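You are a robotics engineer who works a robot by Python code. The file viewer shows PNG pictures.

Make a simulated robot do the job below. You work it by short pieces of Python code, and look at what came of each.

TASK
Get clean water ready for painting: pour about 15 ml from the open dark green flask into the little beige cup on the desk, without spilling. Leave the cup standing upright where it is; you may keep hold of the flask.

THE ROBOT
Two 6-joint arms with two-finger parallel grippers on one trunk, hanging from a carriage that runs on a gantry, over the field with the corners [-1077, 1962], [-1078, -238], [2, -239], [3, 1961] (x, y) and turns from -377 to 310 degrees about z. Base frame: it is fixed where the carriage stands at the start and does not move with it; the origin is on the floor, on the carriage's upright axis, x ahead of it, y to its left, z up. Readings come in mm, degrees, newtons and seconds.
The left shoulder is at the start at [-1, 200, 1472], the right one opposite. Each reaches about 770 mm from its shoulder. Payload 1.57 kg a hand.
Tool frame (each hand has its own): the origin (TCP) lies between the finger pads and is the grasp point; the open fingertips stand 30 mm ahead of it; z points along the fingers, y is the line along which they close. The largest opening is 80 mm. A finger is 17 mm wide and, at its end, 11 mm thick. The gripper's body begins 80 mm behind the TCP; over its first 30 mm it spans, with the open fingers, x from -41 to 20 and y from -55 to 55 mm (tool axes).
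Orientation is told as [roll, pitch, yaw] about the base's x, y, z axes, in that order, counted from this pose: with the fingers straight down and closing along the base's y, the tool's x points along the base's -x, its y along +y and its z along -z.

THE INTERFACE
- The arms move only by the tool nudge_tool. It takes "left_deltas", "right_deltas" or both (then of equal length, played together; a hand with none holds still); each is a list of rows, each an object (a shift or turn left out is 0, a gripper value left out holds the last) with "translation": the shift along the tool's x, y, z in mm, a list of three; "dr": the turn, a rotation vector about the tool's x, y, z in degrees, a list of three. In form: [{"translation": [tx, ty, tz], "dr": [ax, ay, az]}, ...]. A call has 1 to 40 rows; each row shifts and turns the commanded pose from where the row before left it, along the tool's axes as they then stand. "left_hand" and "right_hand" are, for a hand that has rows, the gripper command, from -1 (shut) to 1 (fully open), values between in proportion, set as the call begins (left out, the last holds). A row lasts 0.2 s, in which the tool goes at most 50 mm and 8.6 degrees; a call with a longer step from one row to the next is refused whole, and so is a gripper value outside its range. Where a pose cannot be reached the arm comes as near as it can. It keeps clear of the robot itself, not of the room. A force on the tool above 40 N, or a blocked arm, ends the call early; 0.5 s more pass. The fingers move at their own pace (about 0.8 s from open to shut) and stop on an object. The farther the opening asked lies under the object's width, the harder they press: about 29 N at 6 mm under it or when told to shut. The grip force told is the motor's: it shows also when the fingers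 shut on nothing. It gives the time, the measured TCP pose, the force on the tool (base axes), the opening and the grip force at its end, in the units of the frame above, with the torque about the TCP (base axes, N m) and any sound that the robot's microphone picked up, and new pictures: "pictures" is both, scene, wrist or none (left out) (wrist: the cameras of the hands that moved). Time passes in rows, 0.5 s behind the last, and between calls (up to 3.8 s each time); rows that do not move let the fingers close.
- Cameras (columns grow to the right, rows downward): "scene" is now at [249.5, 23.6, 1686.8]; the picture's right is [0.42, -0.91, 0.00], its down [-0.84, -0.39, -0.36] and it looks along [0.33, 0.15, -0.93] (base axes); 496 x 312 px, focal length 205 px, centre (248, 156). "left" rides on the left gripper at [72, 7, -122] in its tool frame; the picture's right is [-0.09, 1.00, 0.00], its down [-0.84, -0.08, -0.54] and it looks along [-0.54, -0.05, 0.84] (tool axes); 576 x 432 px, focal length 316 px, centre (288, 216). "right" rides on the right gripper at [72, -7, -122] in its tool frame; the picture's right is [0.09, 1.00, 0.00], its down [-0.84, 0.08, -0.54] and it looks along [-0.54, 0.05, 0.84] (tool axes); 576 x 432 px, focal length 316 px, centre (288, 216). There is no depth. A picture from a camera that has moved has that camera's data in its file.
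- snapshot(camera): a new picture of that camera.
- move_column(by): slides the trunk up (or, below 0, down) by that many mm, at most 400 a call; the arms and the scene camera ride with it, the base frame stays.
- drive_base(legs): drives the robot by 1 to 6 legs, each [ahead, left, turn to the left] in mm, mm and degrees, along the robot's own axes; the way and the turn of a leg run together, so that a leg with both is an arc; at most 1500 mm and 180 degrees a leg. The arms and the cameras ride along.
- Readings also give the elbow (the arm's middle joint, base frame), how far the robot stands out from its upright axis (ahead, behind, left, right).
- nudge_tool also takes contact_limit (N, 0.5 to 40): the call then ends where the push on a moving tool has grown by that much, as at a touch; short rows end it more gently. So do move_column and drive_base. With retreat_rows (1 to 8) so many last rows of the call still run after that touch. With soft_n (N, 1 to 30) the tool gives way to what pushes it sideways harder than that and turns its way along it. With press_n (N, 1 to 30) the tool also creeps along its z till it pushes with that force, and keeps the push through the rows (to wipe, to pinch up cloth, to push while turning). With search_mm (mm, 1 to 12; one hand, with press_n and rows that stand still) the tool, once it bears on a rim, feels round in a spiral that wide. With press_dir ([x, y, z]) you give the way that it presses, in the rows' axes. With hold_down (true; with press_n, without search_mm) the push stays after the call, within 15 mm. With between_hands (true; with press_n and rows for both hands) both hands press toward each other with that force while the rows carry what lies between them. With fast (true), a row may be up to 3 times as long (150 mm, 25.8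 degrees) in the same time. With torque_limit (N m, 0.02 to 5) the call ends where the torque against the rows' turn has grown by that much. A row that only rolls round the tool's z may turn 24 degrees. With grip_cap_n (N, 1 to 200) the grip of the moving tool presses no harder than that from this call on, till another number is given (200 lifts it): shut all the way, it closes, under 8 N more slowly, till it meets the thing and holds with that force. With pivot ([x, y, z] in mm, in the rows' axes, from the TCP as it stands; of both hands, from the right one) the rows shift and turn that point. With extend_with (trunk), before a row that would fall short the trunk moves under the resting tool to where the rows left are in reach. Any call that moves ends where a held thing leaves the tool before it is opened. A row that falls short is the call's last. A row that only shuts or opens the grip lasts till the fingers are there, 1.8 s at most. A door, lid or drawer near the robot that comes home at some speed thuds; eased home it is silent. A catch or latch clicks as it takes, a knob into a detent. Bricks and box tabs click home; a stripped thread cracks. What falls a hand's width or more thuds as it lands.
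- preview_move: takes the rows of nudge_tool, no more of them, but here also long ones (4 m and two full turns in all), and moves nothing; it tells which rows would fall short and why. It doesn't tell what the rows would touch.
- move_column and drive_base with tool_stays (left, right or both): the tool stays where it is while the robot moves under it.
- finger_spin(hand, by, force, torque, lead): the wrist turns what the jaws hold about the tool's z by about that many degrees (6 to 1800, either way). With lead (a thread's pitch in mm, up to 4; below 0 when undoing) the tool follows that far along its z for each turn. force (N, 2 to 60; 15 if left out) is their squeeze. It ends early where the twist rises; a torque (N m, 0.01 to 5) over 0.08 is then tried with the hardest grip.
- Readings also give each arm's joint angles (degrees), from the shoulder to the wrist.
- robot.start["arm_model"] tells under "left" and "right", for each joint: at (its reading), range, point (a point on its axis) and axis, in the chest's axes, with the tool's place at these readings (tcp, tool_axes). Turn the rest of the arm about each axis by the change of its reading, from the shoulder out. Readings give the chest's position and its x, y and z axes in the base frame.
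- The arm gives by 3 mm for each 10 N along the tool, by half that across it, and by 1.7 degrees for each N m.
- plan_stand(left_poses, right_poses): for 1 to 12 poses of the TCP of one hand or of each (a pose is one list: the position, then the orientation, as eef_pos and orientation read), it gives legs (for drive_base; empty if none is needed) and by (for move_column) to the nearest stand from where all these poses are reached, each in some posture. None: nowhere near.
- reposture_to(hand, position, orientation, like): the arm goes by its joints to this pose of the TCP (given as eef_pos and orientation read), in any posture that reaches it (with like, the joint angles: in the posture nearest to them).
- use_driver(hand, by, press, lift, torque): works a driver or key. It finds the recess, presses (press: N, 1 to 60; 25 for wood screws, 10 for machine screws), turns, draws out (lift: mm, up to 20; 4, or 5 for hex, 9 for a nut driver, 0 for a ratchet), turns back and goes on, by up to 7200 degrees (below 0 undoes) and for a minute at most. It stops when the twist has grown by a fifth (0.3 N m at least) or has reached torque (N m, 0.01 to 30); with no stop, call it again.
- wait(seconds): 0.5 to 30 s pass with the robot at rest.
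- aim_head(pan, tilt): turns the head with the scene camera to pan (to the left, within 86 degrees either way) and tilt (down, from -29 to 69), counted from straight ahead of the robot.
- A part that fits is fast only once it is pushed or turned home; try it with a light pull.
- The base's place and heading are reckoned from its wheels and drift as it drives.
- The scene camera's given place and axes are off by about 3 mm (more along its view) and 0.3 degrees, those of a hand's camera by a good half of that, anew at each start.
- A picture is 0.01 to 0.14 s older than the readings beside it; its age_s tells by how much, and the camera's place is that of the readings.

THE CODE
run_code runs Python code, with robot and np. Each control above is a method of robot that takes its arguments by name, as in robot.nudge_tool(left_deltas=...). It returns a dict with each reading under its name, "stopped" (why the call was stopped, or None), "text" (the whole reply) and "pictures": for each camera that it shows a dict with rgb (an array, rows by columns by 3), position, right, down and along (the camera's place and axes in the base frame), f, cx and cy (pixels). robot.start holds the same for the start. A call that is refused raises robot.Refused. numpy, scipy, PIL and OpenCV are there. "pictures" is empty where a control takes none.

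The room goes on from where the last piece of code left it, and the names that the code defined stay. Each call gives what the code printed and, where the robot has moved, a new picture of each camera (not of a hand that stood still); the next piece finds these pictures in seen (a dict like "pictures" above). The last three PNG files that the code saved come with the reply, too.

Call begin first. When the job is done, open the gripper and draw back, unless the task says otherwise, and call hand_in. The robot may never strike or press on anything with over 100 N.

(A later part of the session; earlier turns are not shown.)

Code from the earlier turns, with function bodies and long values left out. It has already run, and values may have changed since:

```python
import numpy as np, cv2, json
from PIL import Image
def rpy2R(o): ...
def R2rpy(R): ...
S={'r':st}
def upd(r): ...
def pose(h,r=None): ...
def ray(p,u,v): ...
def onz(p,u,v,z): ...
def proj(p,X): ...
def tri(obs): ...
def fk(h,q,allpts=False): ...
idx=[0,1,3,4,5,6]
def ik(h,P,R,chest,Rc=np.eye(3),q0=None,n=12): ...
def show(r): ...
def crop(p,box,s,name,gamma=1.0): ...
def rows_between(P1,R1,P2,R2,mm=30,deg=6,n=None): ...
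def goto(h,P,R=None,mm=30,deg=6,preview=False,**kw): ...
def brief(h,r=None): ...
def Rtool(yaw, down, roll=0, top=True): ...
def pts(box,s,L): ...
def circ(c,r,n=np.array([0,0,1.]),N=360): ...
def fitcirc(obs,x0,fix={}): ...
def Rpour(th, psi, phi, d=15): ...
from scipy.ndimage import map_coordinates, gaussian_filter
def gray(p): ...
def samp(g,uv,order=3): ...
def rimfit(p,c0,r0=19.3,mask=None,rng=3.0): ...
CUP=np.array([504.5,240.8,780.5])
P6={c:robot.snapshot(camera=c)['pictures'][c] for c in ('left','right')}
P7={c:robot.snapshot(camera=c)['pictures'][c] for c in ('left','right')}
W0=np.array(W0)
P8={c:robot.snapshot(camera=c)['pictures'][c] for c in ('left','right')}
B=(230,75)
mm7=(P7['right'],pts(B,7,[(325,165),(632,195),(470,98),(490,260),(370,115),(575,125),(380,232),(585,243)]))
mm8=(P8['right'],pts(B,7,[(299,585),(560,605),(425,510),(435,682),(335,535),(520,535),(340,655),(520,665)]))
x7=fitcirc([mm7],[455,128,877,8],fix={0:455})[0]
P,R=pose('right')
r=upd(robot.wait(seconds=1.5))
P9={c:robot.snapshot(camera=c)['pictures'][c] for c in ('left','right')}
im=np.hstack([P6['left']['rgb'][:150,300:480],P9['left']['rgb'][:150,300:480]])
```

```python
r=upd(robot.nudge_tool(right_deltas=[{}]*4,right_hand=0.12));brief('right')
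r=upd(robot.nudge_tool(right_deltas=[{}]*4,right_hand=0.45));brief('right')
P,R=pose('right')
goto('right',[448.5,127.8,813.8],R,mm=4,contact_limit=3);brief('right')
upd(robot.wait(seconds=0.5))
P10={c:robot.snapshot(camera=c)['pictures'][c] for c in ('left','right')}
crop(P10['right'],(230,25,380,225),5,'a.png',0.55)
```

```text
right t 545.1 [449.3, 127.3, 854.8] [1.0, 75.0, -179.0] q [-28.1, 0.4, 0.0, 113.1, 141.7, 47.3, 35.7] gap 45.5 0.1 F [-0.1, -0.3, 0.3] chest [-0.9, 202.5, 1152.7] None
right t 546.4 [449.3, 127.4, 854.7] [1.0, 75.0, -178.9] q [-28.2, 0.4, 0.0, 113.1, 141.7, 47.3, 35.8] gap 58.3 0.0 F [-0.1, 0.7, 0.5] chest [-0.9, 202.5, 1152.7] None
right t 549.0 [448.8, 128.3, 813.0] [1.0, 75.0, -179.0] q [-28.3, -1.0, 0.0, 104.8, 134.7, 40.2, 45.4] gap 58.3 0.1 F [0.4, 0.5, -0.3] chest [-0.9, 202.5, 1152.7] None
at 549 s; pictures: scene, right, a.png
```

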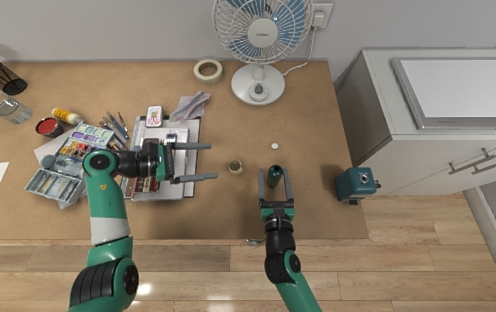

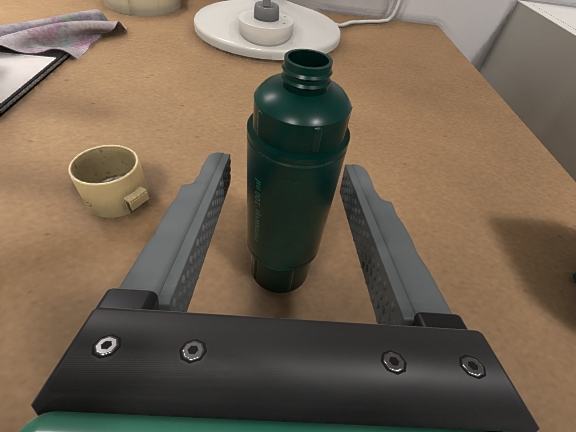

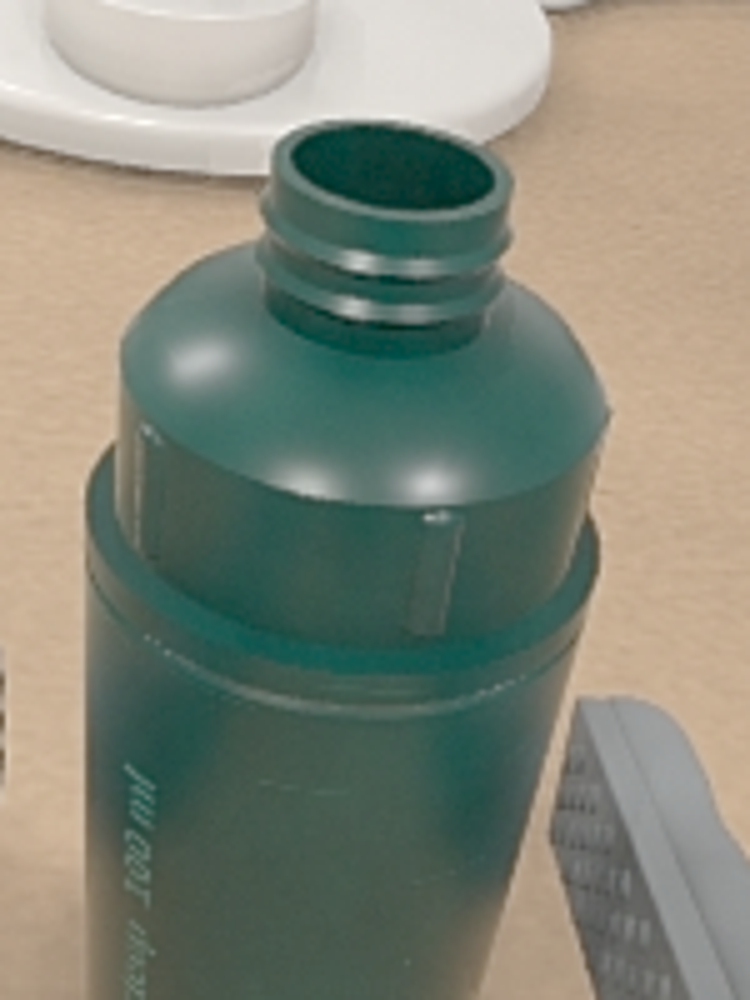

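```python
P,R=pose('right')
goto('right',P+[0,-0.8,0],R)
r=upd(robot.nudge_tool(right_deltas=[{}]*3,right_hand=0.12));brief('right')
r=upd(robot.nudge_tool(right_deltas=[{}]*6,right_hand=-1,grip_cap_n=200));brief('right')
GRASP=pose('right')
def snap(c): return robot.snapshot(camera=c)['pictures'][c]
T=[snap('right')]
def darkc(p,box):
    a=p['rgb'].astype(float)[box[1]:box[3],box[0]:box[2]]
    g=gaussian_filter(a.sum(2),0.7); m=(g<np.percentile(g,2)+18).astype(np.uint8)
    n,lab,stt,cen=cv2.connectedComponentsWithStats(m); k=1+stt[1:,4].argmax()
    return cen[k]+box[:2]+.5,stt[k,4]
bx=(275,40,340,85)
print(darkc(P10['right'],bx),darkc(T[0],bx))
P,R=pose('right')
goto('right',P+[0,0,12],R,mm=3);brief('right')
T.append(snap('right'));print(S['r']['t'],darkc(T[-1],bx))
for i in range(2):
    r=upd(robot.wait(seconds=10));T.append(snap('right'));print(r['t'],r['right_mean force'],r['right_finger_gap'],r['right_gripper_force'],darkc(T[-1],bx))
crop(np.hstack([t['rgb'][35:185,240:360] for t in T]),(0,0,480,150),3.2,'a.png',0.55)
```

```text
right t 550.9 [449.2, 127.7, 814.0] [1.0, 75.0, -178.9] q [-28.2, -1.1, 0.0, 104.7, 134.8, 39.9, 45.3] gap 45.3 0.1 F [-0.1, -0.5, -0.4] chest [-0.9, 202.5, 1152.7] None
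right t 552.9 [449.2, 127.7, 814.1] [0.9, 75.0, -179.0] q [-28.2, -1.1, 0.0, 104.7, 134.8, 39.9, 45.3] gap 38.2 29.3 F [0.6, 0.4, 0.1] chest [-0.8, 202.5, 1152.7] None
(array([308.598,  58.767]), np.int32(439)) (array([304.247,  56.19 ]), np.int32(442))
right t 554.1 [447.7, 126.9, 825.9] [1.0, 75.0, -178.9] q [-28.2, -0.9, 0.0, 107.4, 137.1, 42.0, 42.3] gap 38.2 28.9 F [0.1, 0.1, -0.6] chest [-0.9, 202.5, 1152.7] None
554.1 (array([304.366,  56.238]), np.int32(439))
564.1 [0.02, -0.07, -0.87] 38.2 28.9 (array([304.424,  56.221]), np.int32(437))
574.1 [-0.01, 0.05, -0.78] 38.2 28.8 (array([304.328,  56.204]), np.int32(436))
at 574 s; pictures: scene, right, a.png
```

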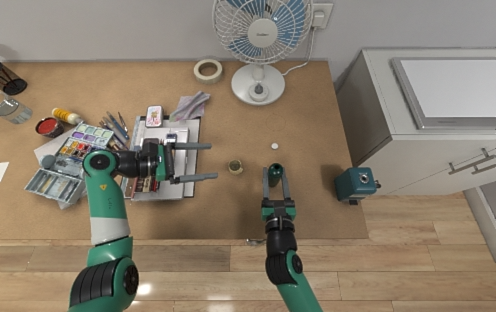

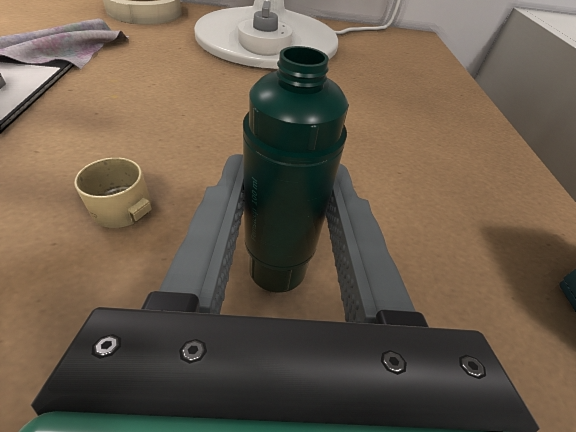

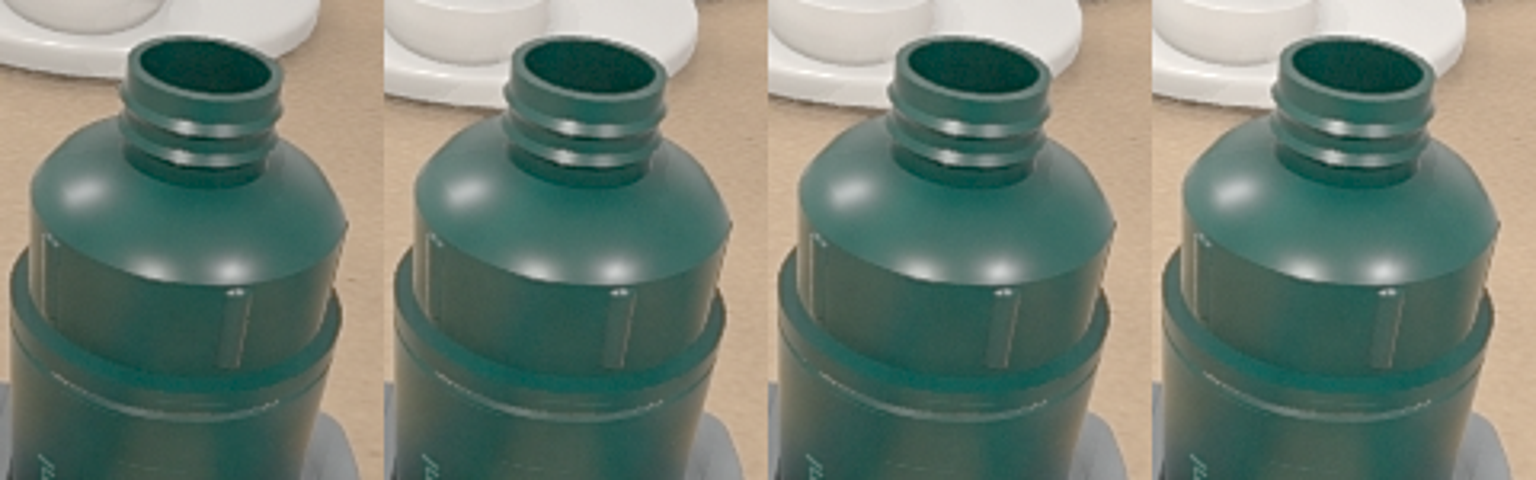

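```python
Pg,Rgr=GRASP
M=onz(T[0],304.25,56.2,875.5);print('mouth',M)
a_t=Rgr.T@np.array([0,0,1.]); m_t=Rgr.T@(M-Pg); print(a_t,m_t)
FL={'a':a_t,'m':m_t}
def flaskframe():
    a=FL['a']/np.linalg.norm(FL['a']); w=np.array([0,0,1.])-a*a[2]; w/=np.linalg.norm(w)
    return np.stack([a,np.cross(w,a),w],1)
def pourpose(th,lip,psi=90,phi=20):
    t,p,f=np.radians([th,psi,phi]); h=np.array([np.cos(p),np.sin(p),0]); up=np.array([0,0,1.])
    a=np.sin(t)*h+np.cos(t)*up; low=np.cos(t)*h-np.sin(t)*up; side=np.cross(h,up)
    w=np.cos(f)*side+np.sin(f)*low
    R=np.stack([a,np.cross(w,a),w],1)@flaskframe().T
    mouth=np.array(lip)-7.3*low
    return mouth-R@FL['m'],R
def flaskstate(r=None):
    P,R=pose('right',r); a=R@FL['a']; m=P+R@FL['m']
    low=-np.array([0,0,1.])+a*a[2]; low/=max(np.linalg.norm(low),1e-9)
    return np.degrees(np.arccos(a[2])),np.degrees(np.arctan2(a[1],a[0])),m+7.3*low,m
prof=[(0,7.9),(-3,8.7),(-7,8.7),(-9.5,8),(-11,12),(-13,15),(-15.5,17.6),(-21,17.6),(-27,17.6),(-27.1,19.9),(-35,19.9),(-45,19.9),(-70,19.9),(-98,19.9),(-98.1,17.5),(-125,17.5)]
def flaskpts(): return np.vstack([circ(FL['m']+h*FL['a'],r,FL['a'],48) for h,r in prof])
def boxp(x,y,z): return np.array([[a,b,c] for a in np.linspace(*x,4) for b in np.linspace(*y,4) for c in np.linspace(*z,6)])
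fing=np.vstack([boxp((-9,9),(s*19,s*31),(0,30)) for s in (1,-1)]+[boxp((-11,11),(s*19,s*38),(-80,0)) for s in (1,-1)])
body=np.vstack([boxp((-41,20),(-55,55),(-110,-80)),boxp((20,95),(-35,25),(-150,-105))]+[circ([0,0,z],48,N=24) for z in (-115,-150,-200,-250)])
def clear(X):
    d=X[:,2]-750; rr=np.hypot(X[:,0]-CUP[0],X[:,1]-CUP[1])
    dc=np.hypot(np.maximum(rr-20.3,0),np.maximum(X[:,2]-780.8,0))
    return round(d.min(),1),round(dc.min(),1)
def liph(th): return max(17.,125*np.cos(np.radians(th))+10.2*np.sin(np.radians(th))+9-30.5)
ch=np.array(S['r']['chest position'])
for phi in (20,28):
    q=S['r']['right_joint angles']
    for th in (30,50,60,65,70,75,80,85,90,95):
        P,R=pourpose(th,CUP+[0,-6,liph(th)],phi=phi*min(1,th/60))
        s=ik('right',P,R,ch,q0=q)
        if s:q=s[0]
        print(phi,th,round(liph(th)),P.round(),'flask',clear(P+flaskpts()@R.T),'fing',clear(P+fing@R.T),'body',clear(P+body@R.T),[x[idx].round().tolist() for x in s])
# volume against tilt
hh=np.arange(-123.5,0,.5)+.25; g=np.arange(-17,17,.25)+.125
rin=np.interp(hh,[-125,-15.5,-13,-11,-9.5,0],[16.6,16.6,14,11,6.6,6.6])
def vol(th,head=0):
    t=np.radians(th); wd=2*np.sqrt(np.maximum(rin[:,None]**2-g[None,:]**2,0))
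    z=hh[:,None]*np.cos(t)+(g[None,:]+6.6)*np.sin(t)
    return (wd*(z<head)).sum()*.125/1000
print([(t,round(vol(t),1)) for t in (0,50,60,65,70,74,76,78,80,81,82,83,84,85,86,87,88,89,90,92)])
```

```text
mouth [454.205 128.252 875.5  ]
[ 0.966  0.004 -0.259] [ 60.606  -0.291 -11.054]
20 30 92 [500. 197. 824.] flask (np.float64(9.0), np.float64(23.8)) fing (np.float64(41.6), np.float64(12.9)) body (np.float64(37.6), np.float64(79.5)) [[-34.0, 14.0, 90.0, 134.0, 45.0, 16.0]]
20 50 67 [500. 182. 815.] flask (np.float64(9.0), np.float64(30.3)) fing (np.float64(25.6), np.float64(15.5)) body (np.float64(31.6), np.float64(77.9)) [[-32.0, 15.0, 91.0, 138.0, 50.0, -9.0]]
20 60 50 [500. 177. 808.] flask (np.float64(9.0), np.float64(23.3)) fing (np.float64(16.5), np.float64(19.1)) body (np.float64(29.8), np.float64(76.0)) [[-32.0, 16.0, 90.0, 138.0, 53.0, -19.0]]
20 65 41 [500. 175. 804.] flask (np.float64(9.0), np.float64(18.1)) fing (np.float64(12.1), np.float64(23.0)) body (np.float64(26.2), np.float64(74.2)) [[-33.0, 16.0, 87.0, 135.0, 54.0, -20.0]]
20 70 31 [500. 174. 799.] flask (np.float64(9.0), np.float64(11.7)) fing (np.float64(7.7), np.float64(26.7)) body (np.float64(22.6), np.float64(73.4)) [[-34.0, 17.0, 85.0, 131.0, 54.0, -21.0]]
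20 75 21 [500. 173. 795.] flask (np.float64(9.0), np.float64(6.0)) fing (np.float64(3.3), np.float64(30.1)) body (np.float64(18.9), np.float64(71.4)) [[-35.0, 18.0, 82.0, 127.0, 55.0, -21.0]]
20 80 17 [500. 173. 796.] flask (np.float64(15.8), np.float64(3.9)) fing (np.float64(5.7), np.float64(33.2)) body (np.float64(21.8), np.float64(70.4)) [[-36.0, 19.0, 80.0, 124.0, 56.0, -23.0]]
20 85 17 [500. 173. 802.] flask (np.float64(26.4), np.float64(5.1)) fing (np.float64(12.0), np.float64(36.0)) body (np.float64(28.1), np.float64(70.9)) [[-37.0, 20.0, 79.0, 121.0, 58.0, -26.0]]
20 90 17 [500. 173. 807.] flask (np.float64(34.9), np.float64(6.5)) fing (np.float64(17.2), np.float64(37.6)) body (np.float64(29.9), np.float64(71.3)) [[-38.0, 20.0, 78.0, 118.0, 59.0, -28.0]]
20 95 17 [500. 174. 812.] flask (np.float64(37.3), np.float64(8.1)) fing (np.float64(22.6), np.float64(39.1)) body (np.float64(31.9), np.float64(71.8)) [[-38.0, 21.0, 76.0, 115.0, 61.0, -31.0]]
28 30 92 [500. 196. 824.] flask (np.float64(9.0), np.float64(23.8)) fing (np.float64(41.1), np.float64(11.4)) body (np.float64(41.2), np.float64(83.5)) [[-31.0, 14.0, 93.0, 143.0, 45.0, 7.0]]
28 50 67 [500. 181. 815.] flask (np.float64(9.0), np.float64(30.3)) fing (np.float64(24.7), np.float64(14.6)) body (np.float64(41.0), np.float64(85.1)) [[-29.0, 15.0, 95.0, 151.0, 54.0, -22.0]]
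28 60 50 [500. 177. 808.] flask (np.float64(9.0), np.float64(23.3)) fing (np.float64(15.6), np.float64(22.3)) body (np.float64(42.7), np.float64(83.6)) [[-29.0, 17.0, 93.0, 151.0, 59.0, -32.0]]
28 65 41 [500. 175. 804.] flask (np.float64(9.0), np.float64(18.1)) fing (np.float64(11.2), np.float64(25.7)) body (np.float64(39.8), np.float64(81.0)) [[-30.0, 18.0, 91.0, 147.0, 60.0, -33.0]]
28 70 31 [500. 174. 800.] flask (np.float64(9.0), np.float64(11.7)) fing (np.float64(6.8), np.float64(29.1)) body (np.float64(36.6), np.float64(78.9)) [[-32.0, 19.0, 89.0, 143.0, 60.0, -34.0]]
28 75 21 [500. 173. 795.] flask (np.float64(9.0), np.float64(6.0)) fing (np.float64(2.3), np.float64(32.3)) body (np.float64(33.3), np.float64(75.8)) [[-33.0, 20.0, 86.0, 139.0, 61.0, -34.0]]
28 80 17 [500. 173. 797.] flask (np.float64(15.8), np.float64(3.9)) fing (np.float64(4.7), np.float64(35.0)) body (np.float64(36.5), np.float64(74.4)) [[-34.0, 21.0, 84.0, 135.0, 62.0, -36.0]]
28 85 17 [500. 173. 802.] flask (np.float64(26.4), np.float64(5.1)) fing (np.float64(10.4), np.float64(36.8)) body (np.float64(41.0), np.float64(75.0)) [[-35.0, 22.0, 83.0, 132.0, 64.0, -37.0]]
28 90 17 [500. 173. 808.] flask (np.float64(34.9), np.float64(6.5)) fing (np.float64(15.5), np.float64(38.3)) body (np.float64(42.9), np.float64(75.4)) [[-36.0, 23.0, 81.0, 128.0, 66.0, -39.0]]
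28 95 17 [500. 175. 813.] flask (np.float64(37.3), np.float64(8.1)) fing (np.float64(20.9), np.float64(39.9)) body (np.float64(44.8), np.float64(75.8)) [[-38.0, 24.0, 79.0, 125.0, 67.0, -41.0]]
[(0, np.float64(97.9)), (50, np.float64(94.9)), (60, np.float64(91.7)), (65, np.float64(89.2)), (70, np.float64(85.3)), (74, np.float64(80.5)), (76, np.float64(77.2)), (78, np.float64(72.6)), (80, np.float64(66.3)), (81, np.float64(62.5)), (82, np.float64(58.5)), (83, np.float64(54.3)), (84, np.float64(50.0)), (85, np.float64(45.7)), (86, np.float64(41.3)), (87, np.float64(37.0)), (88, np.float64(32.7)), (89, np.float64(28.4)), (90, np.float64(24.7)), (92, np.float64(16.7))]
at 574 s; pictures: none, as the robot has not moved
```

```python
CMD={'right':pose('right')}
def path(poses,mm=10,deg=3,preview=False,**kw):
    P1,R1=CMD['right'];rows=[]
    for P2,R2 in poses:
        rows+=rows_between(P1,R1,P2,R2,mm,deg);P1,R1=P2,R2
    if preview: return len(rows),robot.preview_move(right_deltas=rows[:40])['text']
    for k in range(0,len(rows),40):
        r=upd(robot.nudge_tool(right_deltas=rows[k:k+40],**kw))
        if r['stopped']:
            print('STOPPED',r['stopped']);CMD['right']=pose('right');return r
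    CMD['right']=(P1,R1);return r
P,R=CMD['right']
wp=[(P+[0,0,25],R),pourpose(15,CUP+[-15,-55,122],phi=4),pourpose(30,CUP+[-4,-22,110],phi=8),pourpose(40,CUP+[0,-10,96],phi=10),pourpose(50,CUP+[0,-6,78],phi=13)]
for P,R in wp: print(P.round(),'flask',clear(P+flaskpts()@R.T),'fing',clear(P+fing@R.T),'body',clear(P+body@R.T))
n,tx=path(wp,mm=7,deg=2,preview=True);print(n,tx)
if 'every row' in tx:
    path(wp,mm=7,deg=2);brief('right')
    upd(robot.wait(seconds=0.5));print(flaskstate())
    Q={c:snap(c) for c in ('left','right')};print(darkc(Q['right'],bx))
    print(proj(Q['left'],flaskstate()[3]))
```

```text
[448. 127. 851.] flask (np.float64(37.2), np.float64(87.0)) fing (np.float64(84.2), np.float64(86.3)) body (np.float64(81.7), np.float64(145.2))
[485. 162. 845.] flask (np.float64(29.1), np.float64(54.6)) fing (np.float64(70.8), np.float64(50.8)) body (np.float64(64.3), np.float64(102.7))
[496. 181. 842.] flask (np.float64(27.1), np.float64(44.0)) fing (np.float64(60.1), np.float64(35.7)) body (np.float64(54.0), np.float64(90.0))
[500. 185. 835.] flask (np.float64(24.2), np.float64(42.2)) fing (np.float64(49.8), np.float64(28.2)) body (np.float64(45.5), np.float64(83.4))
[500. 182. 826.] flask (np.float64(20.3), np.float64(38.8)) fing (np.float64(37.5), np.float64(23.6)) body (np.float64(37.8), np.float64(79.3))
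32 every row is in reach
right t 580.8 [500.9, 182.9, 826.0] [65.7, 35.0, -108.1] q [-33.7, 15.5, 0.0, 90.4, 132.9, 51.1, -4.0] gap 38.2 29.0 F [-0.5, 0.2, -0.7] chest [-0.9, 202.5, 1152.7] None
(np.float64(49.76631543386421), np.float64(89.74895437840496), array([505.774, 235.56 , 858.495]), array([505.753, 230.845, 864.068]))
(array([309.704,  57.647]), np.int32(279))
[[284.196  72.406]]
at 581 s; pictures: scene, right
```

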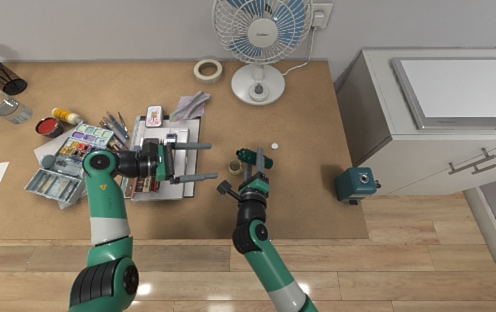

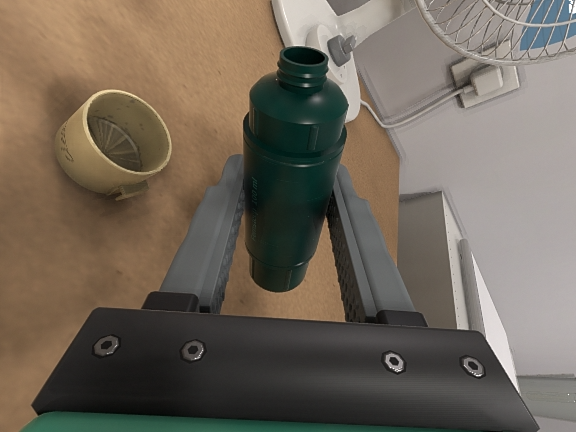

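```python
def overlay(p,box,s,gamma=0.6,curves=(),dots=()):
    a=(255*(p['rgb']/255.)**gamma).astype(np.uint8)
    im=np.array(Image.fromarray(a).crop(box).resize((int((box[2]-box[0])*s),int((box[3]-box[1])*s)),Image.BICUBIC))
    for X,col in curves:
        uv=(proj(p,X)-box[:2])*s
        for u in uv[::max(1,len(uv)//40)]: cv2.circle(im,(int(u[0]),int(u[1])),1,col,-1)
    for X,col in dots:
        u=(proj(p,X)[0]-box[:2])*s; cv2.circle(im,(int(u[0]),int(u[1])),3,col,-1)
    return im
def both(Q,name='a.png',model=True,lb=(235,40,355,225),rb=(120,0,360,185),s=4.2):
    P,R=pose('right');th,ps,lip,m=flaskstate();a=R@FL['a']
    cv=[(circ(m,7.9,a),(255,0,0)),(circ(CUP,19.45),(0,0,255)),(np.linspace(lip,[lip[0],lip[1],CUP[2]],20),(255,255,0))] if model else []
    Image.fromarray(np.hstack([overlay(Q['left'],lb,s,curves=cv),overlay(Q['right'],rb,s,curves=cv)])).save(name)
both(Q,rb=(40,0,360,185),s=4)
Image.fromarray(Q['left']['rgb']).save('b.png')
print(rimfit(Q['left'],CUP)[:2],rimfit(Q['right'],CUP)[:2])
```

```text
(array([503.652, 239.844, 780.5  ]), np.float64(19.38710084365277)) (array([504.002, 241.917, 780.5  ]), np.float64(18.96301620779233))
at 581 s; pictures: a.png, b.png
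```

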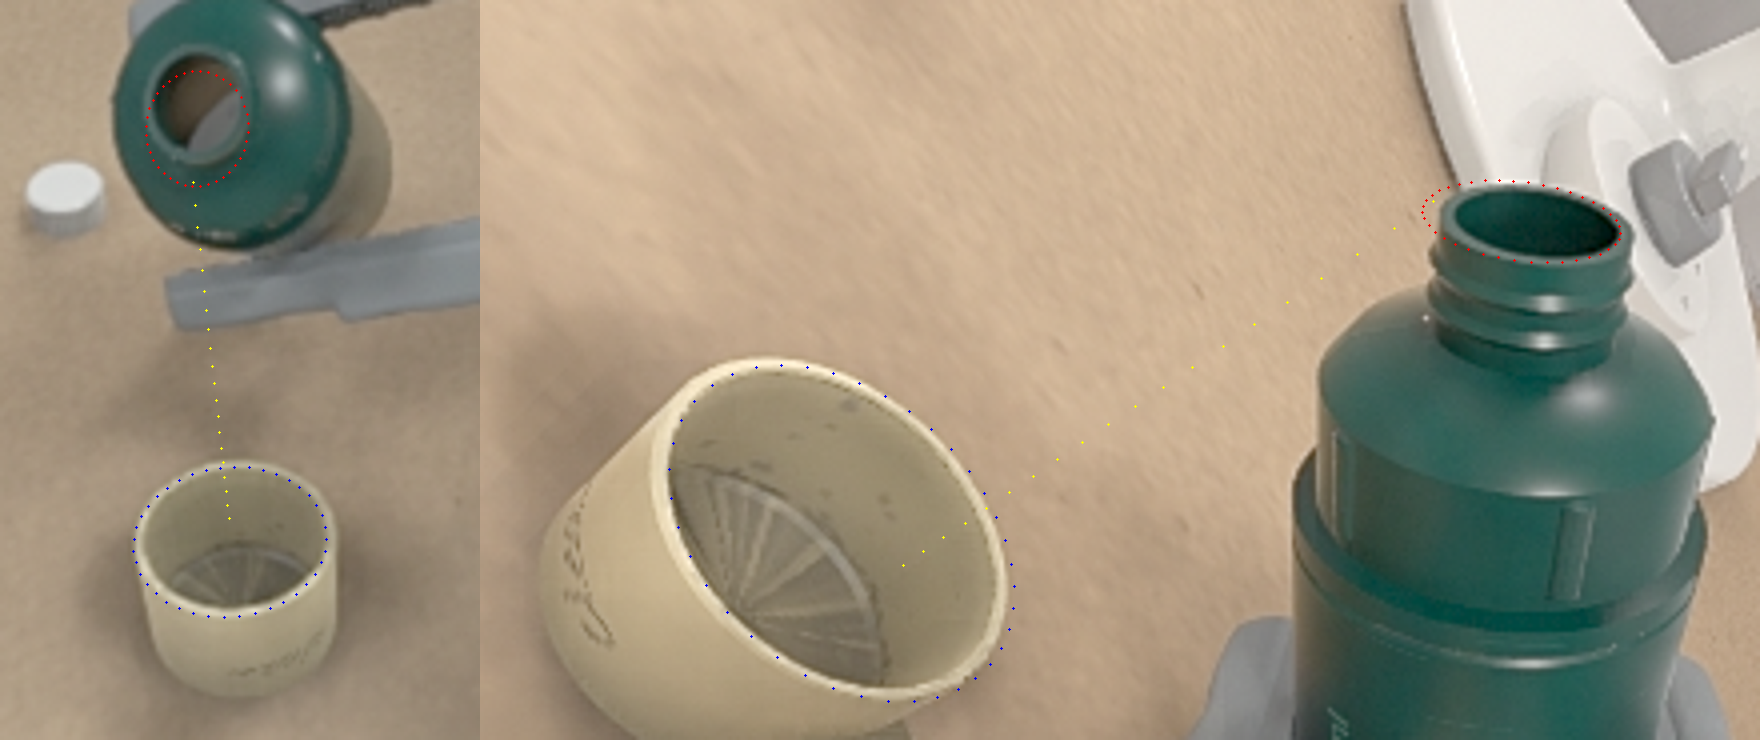

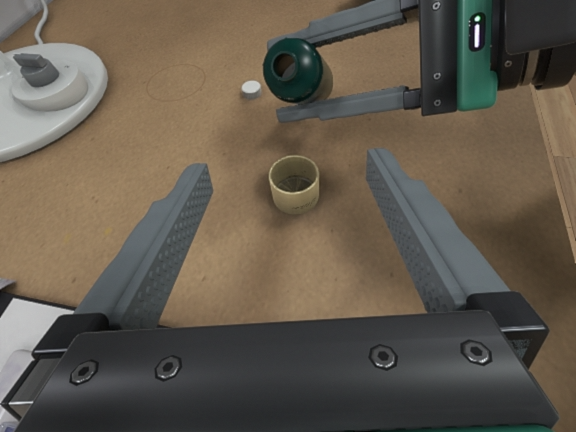

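```python
def camtool(p,P,R): return R.T@(p['position']-P),R.T@p['along'],R.T@p['right']
print(camtool(T[0],*GRASP));print(camtool(Q['right'],*pose('right')));print(camtool(T[-1],np.array([447.7,126.9,825.9]),rpy2R([1.0,75.0,-178.9])))
s=robot.snapshot(camera='right');print(s.keys());print(s['text'])
print(pose('right'),CMD['right'])
```

```text
(array([  71.867,   -6.616, -122.143]), array([-0.54 ,  0.051,  0.84 ]), array([ 0.093,  0.996, -0.001]))
(array([  71.731,   -5.542, -123.33 ]), array([-0.54 ,  0.051,  0.84 ]), array([ 0.091,  0.996, -0.002]))
(array([  72.463,   -7.371, -120.333]), array([-0.54,  0.05,  0.84]), array([ 0.091,  0.996, -0.   ]))
dict_keys(['stopped', 'text', 'taken', 'pictures'])
taken
(array([500.8, 182.9, 825.7]), array([[ 0.254,  0.23 ,  0.939],
       [ 0.778, -0.626, -0.057],
       [ 0.575,  0.745, -0.338]])) (array([499.745, 182.006, 825.895]), array([[ 0.251,  0.226,  0.941],
       [ 0.78 , -0.623, -0.059],
       [ 0.573,  0.749, -0.333]]))
at 581 s; pictures: none, as the robot has not moved
```

```python
HT=lambda th: float(np.interp(th,[50,60,65,70,75,80,85,90,100],[78,51,41,32,25,20,17,16,15]))
AIM=np.array([-0.5,-4.,0])
ST={'th':50.}
LOG=[]
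def tilt(th,deg=1.0,mm=4,hold=0,dh=0):
    t0=ST['th'];n=max(1,int(np.ceil(abs(th-t0)/deg)))
    wp=[pourpose(t,CUP+AIM+[0,0,HT(t)+dh],phi=15) for t in np.linspace(t0,th,n+1)[1:]]
    r=path(wp+[wp[-1]]*hold,mm=mm,deg=max(deg*1.2,1));ST['th']=th
    return r
def look(tag=''):
    Q={c:snap(c) for c in ('right','left')};Q['th']=ST['th'];Q['t']=S['r']['t'];Q['r']=S['r'];LOG.append(Q);return Q
for th in (60,66,70,75,80,85,90):
    P,R=pourpose(th,CUP+AIM+[0,0,HT(th)],phi=15)
    print(th,'flask',clear(P+flaskpts()@R.T),'fing',clear(P+fing@R.T),'body',clear(P+body@R.T))
tilt(60);brief('right');Q=look();print(flaskstate());both(Q,'a.png',rb=(80,0,360,185),s=4)
tilt(66,deg=.6);brief('right');Q=look();print(flaskstate());both(Q,'b.png',rb=(80,0,360,185),s=4)
```

```text
60 flask (np.float64(10.2), np.float64(23.6)) fing (np.float64(18.5), np.float64(15.8)) body (np.float64(23.0), np.float64(71.7))
66 flask (np.float64(9.5), np.float64(16.7)) fing (np.float64(12.7), np.float64(20.6)) body (np.float64(17.7), np.float64(70.2))
70 flask (np.float64(10.2), np.float64(11.7)) fing (np.float64(9.8), np.float64(23.6)) body (np.float64(15.2), np.float64(70.2))
75 flask (np.float64(13.3), np.float64(8.6)) fing (np.float64(8.6), np.float64(27.2)) body (np.float64(14.3), np.float64(70.1))
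80 flask (np.float64(18.7), np.float64(6.5)) fing (np.float64(9.7), np.float64(30.5)) body (np.float64(15.8), np.float64(68.8))
85 flask (np.float64(26.4), np.float64(5.1)) fing (np.float64(13.1), np.float64(33.4)) body (np.float64(19.5), np.float64(68.2))
90 flask (np.float64(33.9), np.float64(5.4)) fing (np.float64(17.5), np.float64(35.3)) body (np.float64(21.1), np.float64(68.3))
right t 583.8 [499.9, 179.4, 809.2] [67.5, 24.8, -106.2] q [-34.5, 16.2, 0.0, 85.8, 128.6, 51.6, -8.7] gap 38.2 28.8 F [0.2, -0.2, -1.5] chest [-0.9, 202.5, 1152.7] None
(np.float64(60.101203132319114), np.float64(89.70241572160944), array([504.89 , 237.156, 831.888]), array([504.871, 233.517, 838.217]))
right t 586.2 [498.8, 177.8, 804.7] [69.3, 19.0, -105.5] q [-35.3, 16.7, 0.0, 83.1, 124.4, 52.2, -10.2] gap 38.2 29.2 F [-0.1, -0.4, -1.8] chest [-0.9, 202.5, 1152.7] None
(np.float64(66.1363503593223), np.float64(89.7564273298764), array([503.747, 237.623, 821.192]), array([503.734, 234.67 , 827.868]))
at 586 s; pictures: scene, right, a.png, b.png
```

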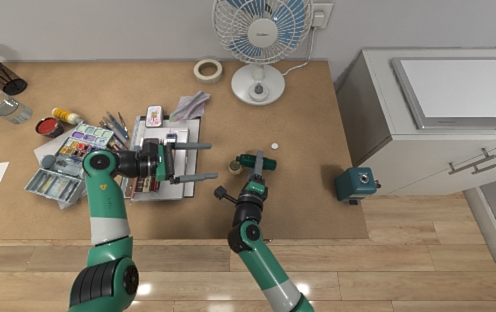

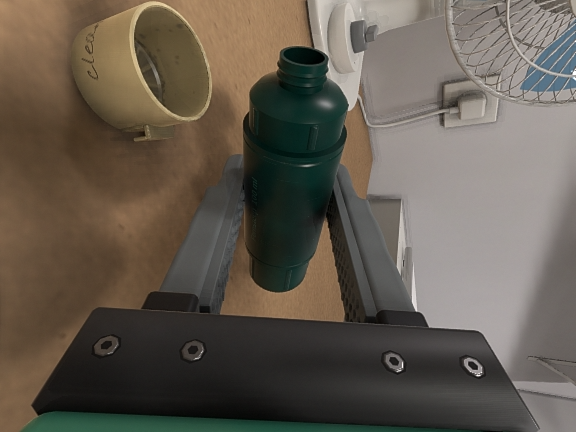

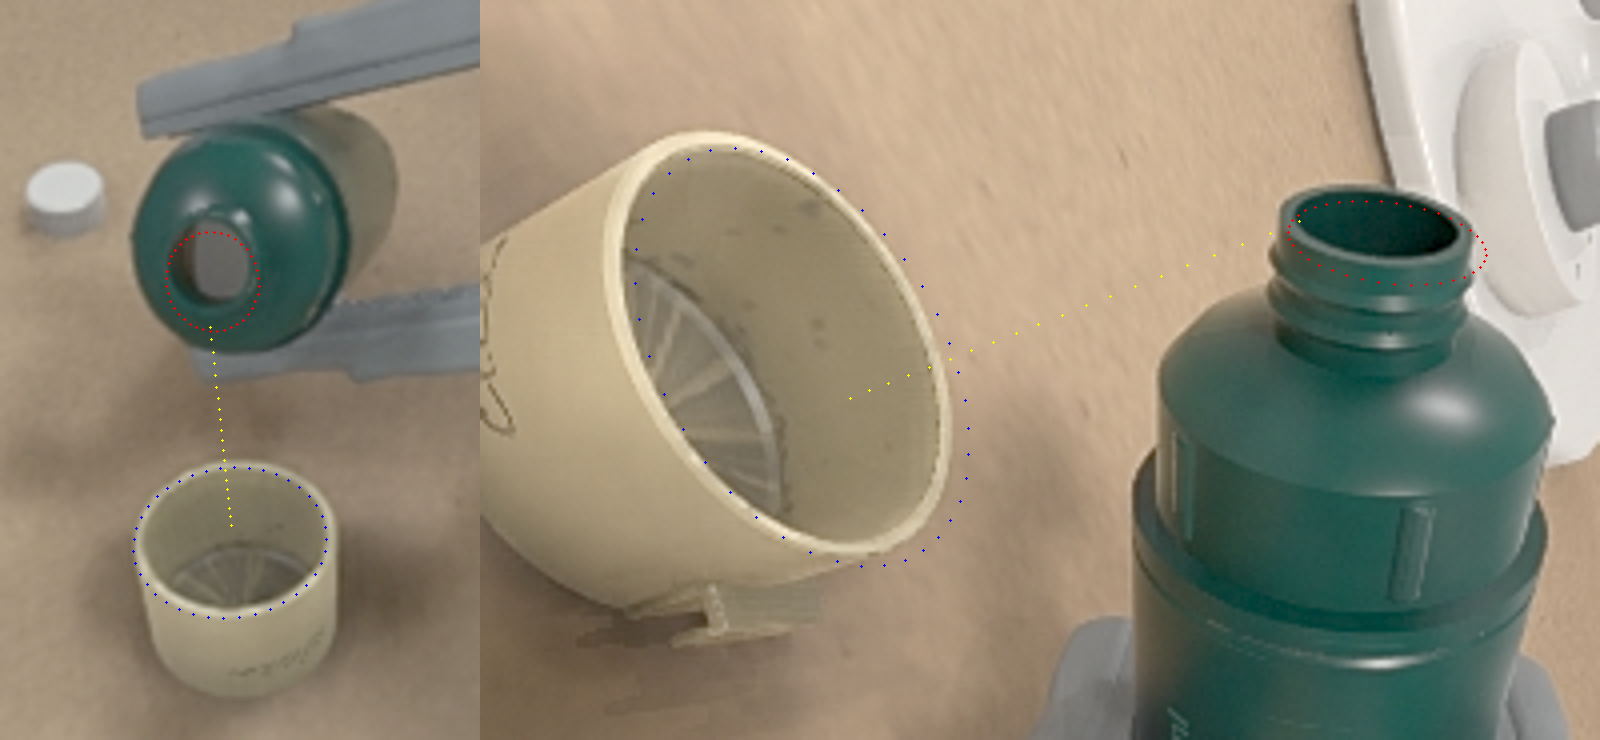

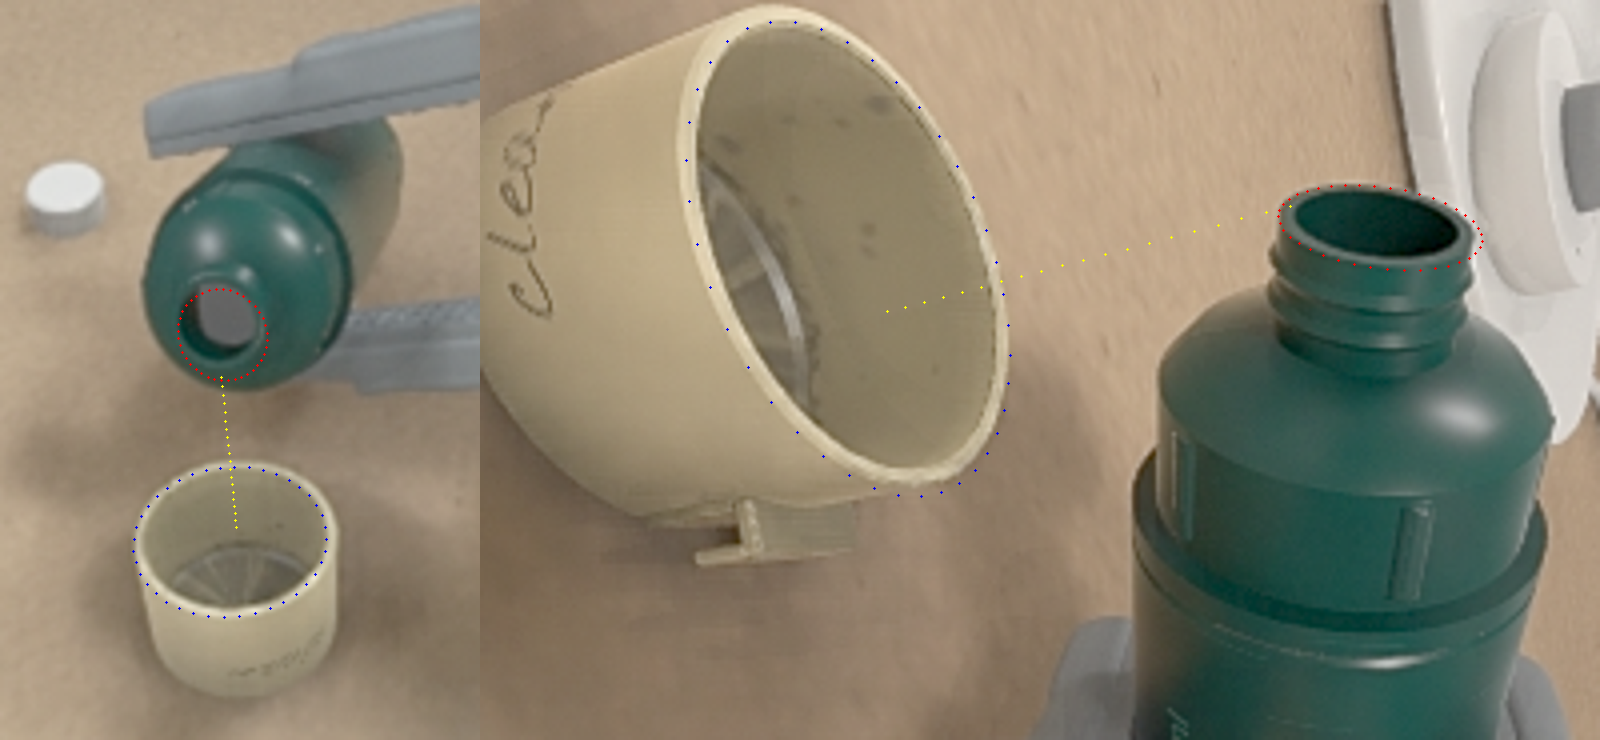

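```python
cL=rimfit(LOG[-1]['left'],CUP)[0];print(cL)
mk=np.zeros((432,576),np.uint8);cv2.fillPoly(mk,[np.round(proj(LOG[-1]['left'],circ(cL,17))-.5).astype(np.int32)],1);mk=mk>0
def chg(A,B):
    a=gaussian_filter(gray(A['left']),1);b=gaussian_filter(gray(B['left']),1)
    d=(b/b[mk].mean()-a/a[mk].mean())[mk]
    return round(float(np.abs(d).mean())*100,2),round(float(np.abs(d).max())*100,1)
print(chg(LOG[0],LOG[1]))
def strip(L,name='b.png',box=(255,105,335,220),s=4,g=.6):
    crop(np.hstack([q['left']['rgb'][box[1]:box[3],box[0]:box[2]] for q in L]),(0,0,(box[2]-box[0])*len(L),box[3]-box[1]),s,name,g)
for th in (67,68,69,70,71,72):
    tilt(th,deg=.5,hold=1);Q=look();c=chg(LOG[-2],Q);print(th,Q['t'],round(flaskstate()[0],1),flaskstate()[2],c)
    if c[0]>2.5 or c[1]>12: break
both(Q,'a.png',rb=(120,0,360,185),s=4);strip(LOG[-5:])
```

```text
[503.616 239.835 780.5  ]
(0.89, 6.8)
67 587.0 67.1 [503.648 238.205 819.642] (0.61, 7.3)
68 587.8 68.3 [504.237 237.404 815.327] (0.47, 4.0)
69 588.6 69.1 [504.207 237.697 814.056] (0.6, 6.7)
70 589.4 70.2 [502.086 238.323 812.555] (0.57, 4.6)
71 590.1 71.3 [504.16  237.862 811.763] (0.52, 3.8)
72 590.9 72.1 [504.117 237.91  810.383] (0.53, 6.8)
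at 591 s; pictures: scene, right, a.png, b.png
```

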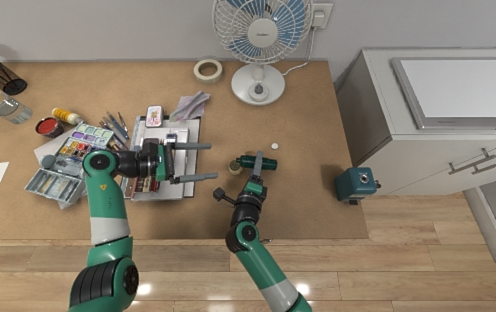

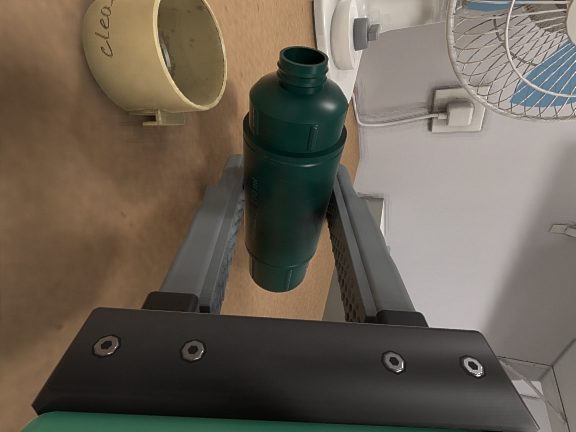

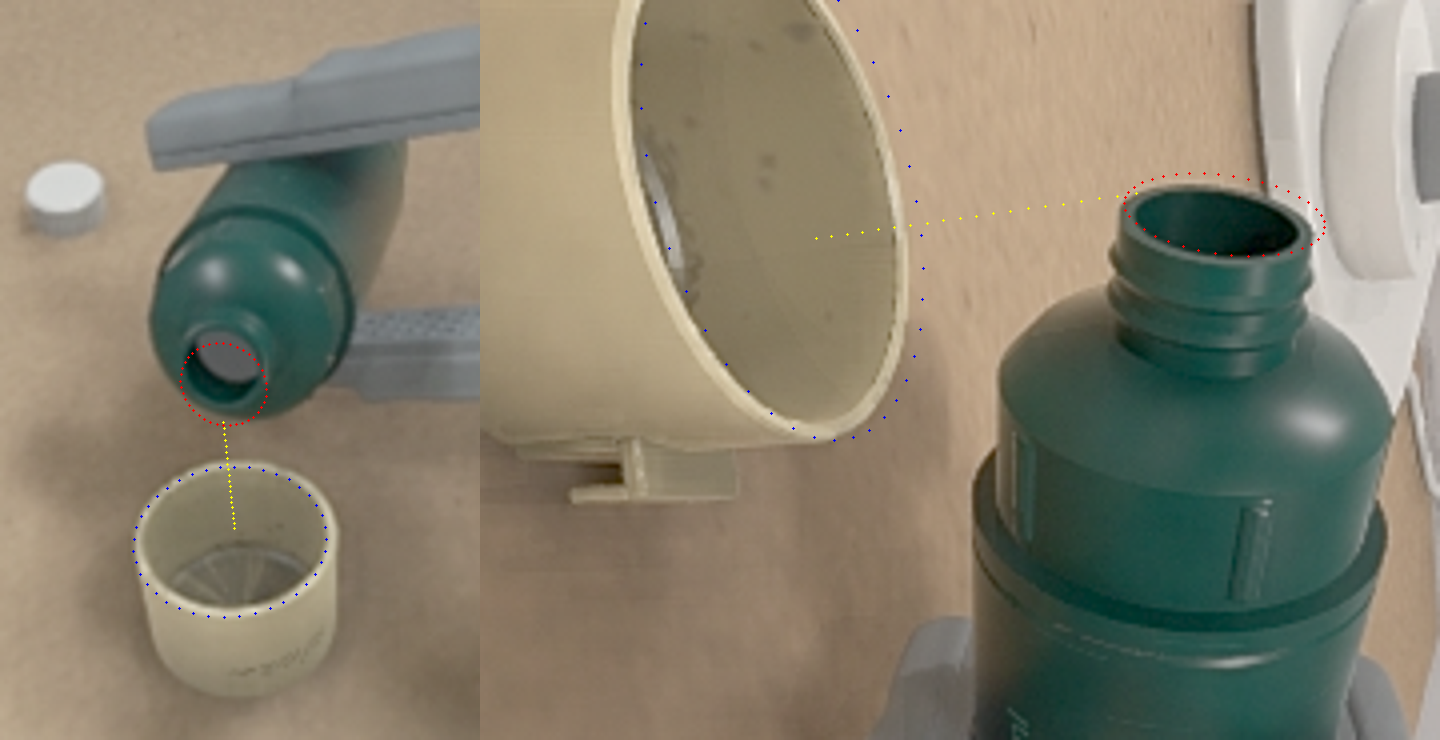

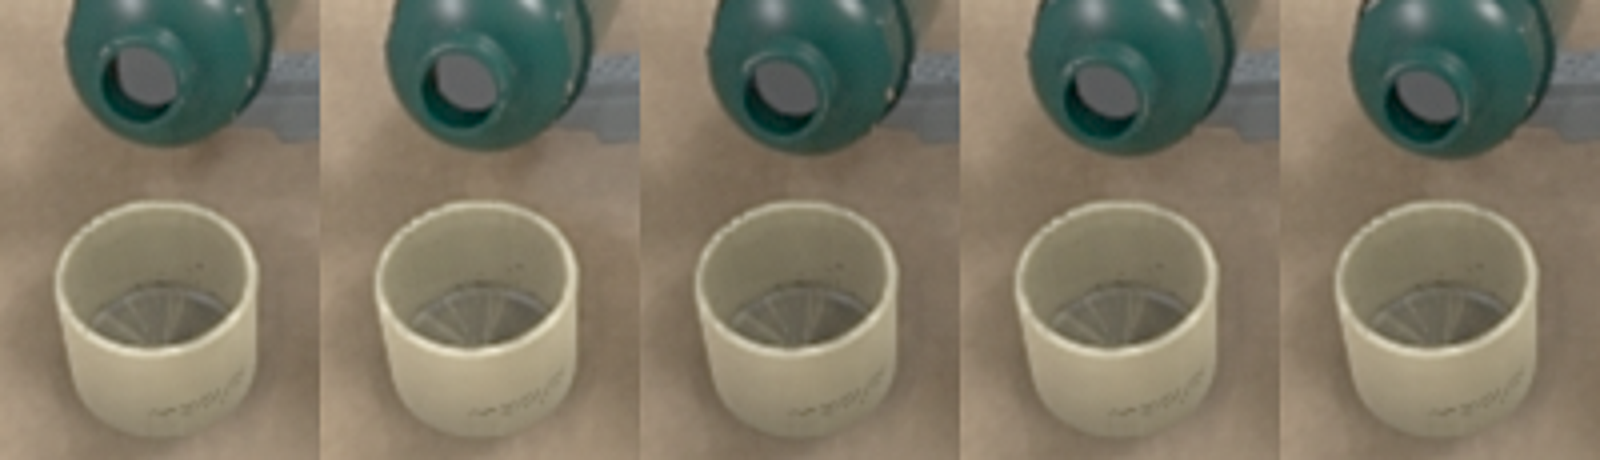

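```python
def rstrip(L,name='c.png',box=(150,0,340,130),s=2.6,g=.6):
    ims=[np.rot90(q['right']['rgb'][box[1]:box[3],box[0]:box[2]]) for q in L]
    a=np.hstack(ims);crop(a,(0,0,a.shape[1],a.shape[0]),s,name,g)
for th in (73,74,75,76,77):
    tilt(th,deg=.5,hold=2);Q=look();c=chg(LOG[-2],Q);print(th,Q['t'],round(flaskstate()[0],1),flaskstate()[2],c)
    if c[0]>1.5 or c[1]>11: break
strip(LOG[-5:]);rstrip(LOG[-5:])
```

```text
73 591.7 73.2 [504.58  239.104 809.164] (0.58, 6.5)
74 592.8 74.1 [504.616 238.133 807.26 ] (0.85, 5.2)
75 593.8 75.2 [504.18  237.275 806.055] (0.78, 6.1)
76 594.8 76.2 [504.019 237.594 805.334] (0.73, 6.4)
77 595.8 77.3 [503.97  237.691 803.724] (0.67, 5.8)
at 596 s; pictures: scene, right, b.png, c.png
```

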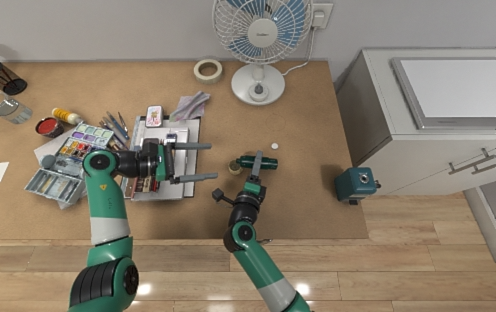

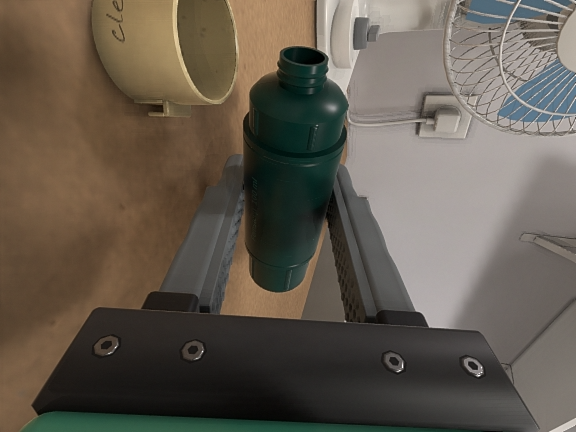

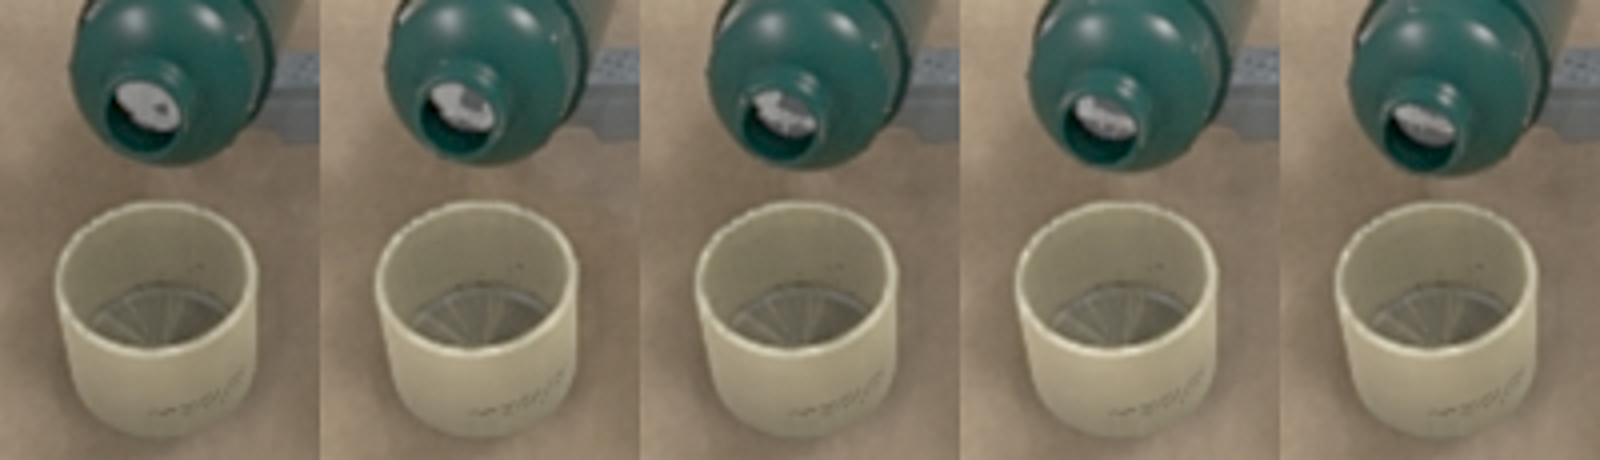

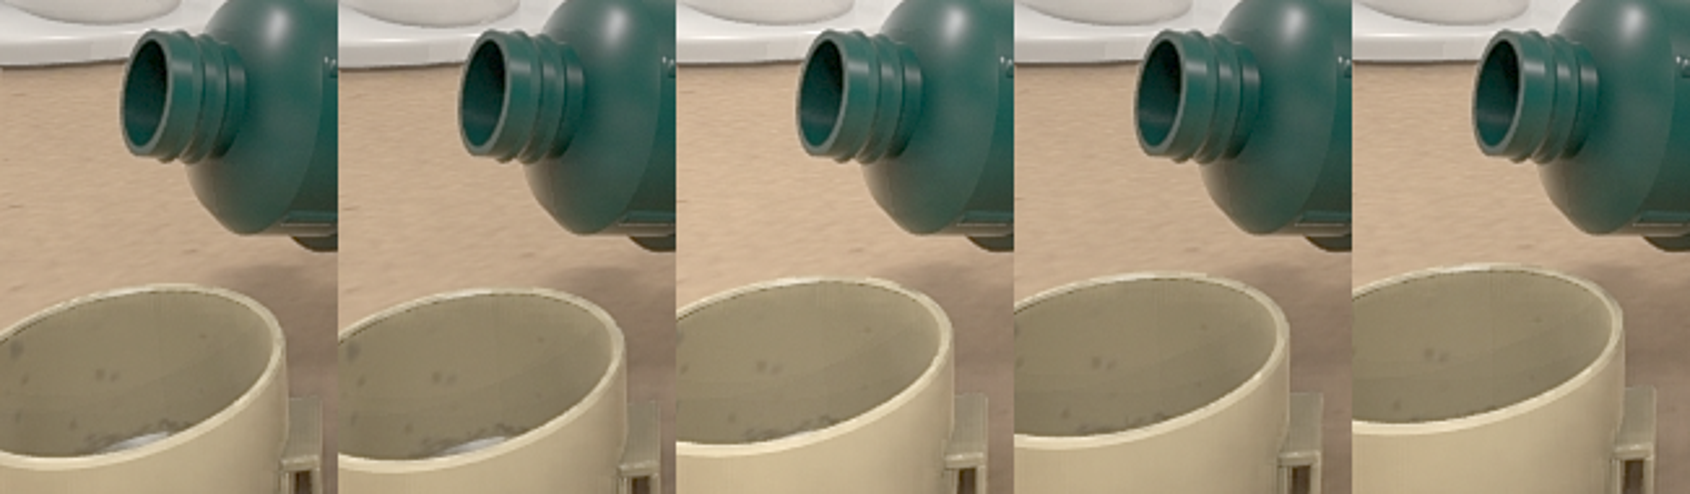

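```python
def steps(ths,hold=2):
    n=0
    for th in ths:
        tilt(th,deg=.5,hold=hold);Q=look();n+=1;c=chg(LOG[-2],Q);print(th,Q['t'],round(flaskstate()[0],1),flaskstate()[2],c)
        if c[0]>1.5 or c[1]>11: break
    strip(LOG[-5:]);rstrip(LOG[-5:])
steps([77.5,78,78.5,79])
```

```text
77.5 596.7 77.8 [503.986 237.82  803.079] (0.62, 7.3)
78 597.5 78.2 [503.501 239.247 802.533] (0.65, 8.1)
78.5 598.3 78.7 [503.407 239.385 801.661] (0.52, 3.4)
79 599.1 79.2 [503.43  239.508 800.926] (0.67, 6.1)
at 599 s; pictures: scene, b.png, c.png
```

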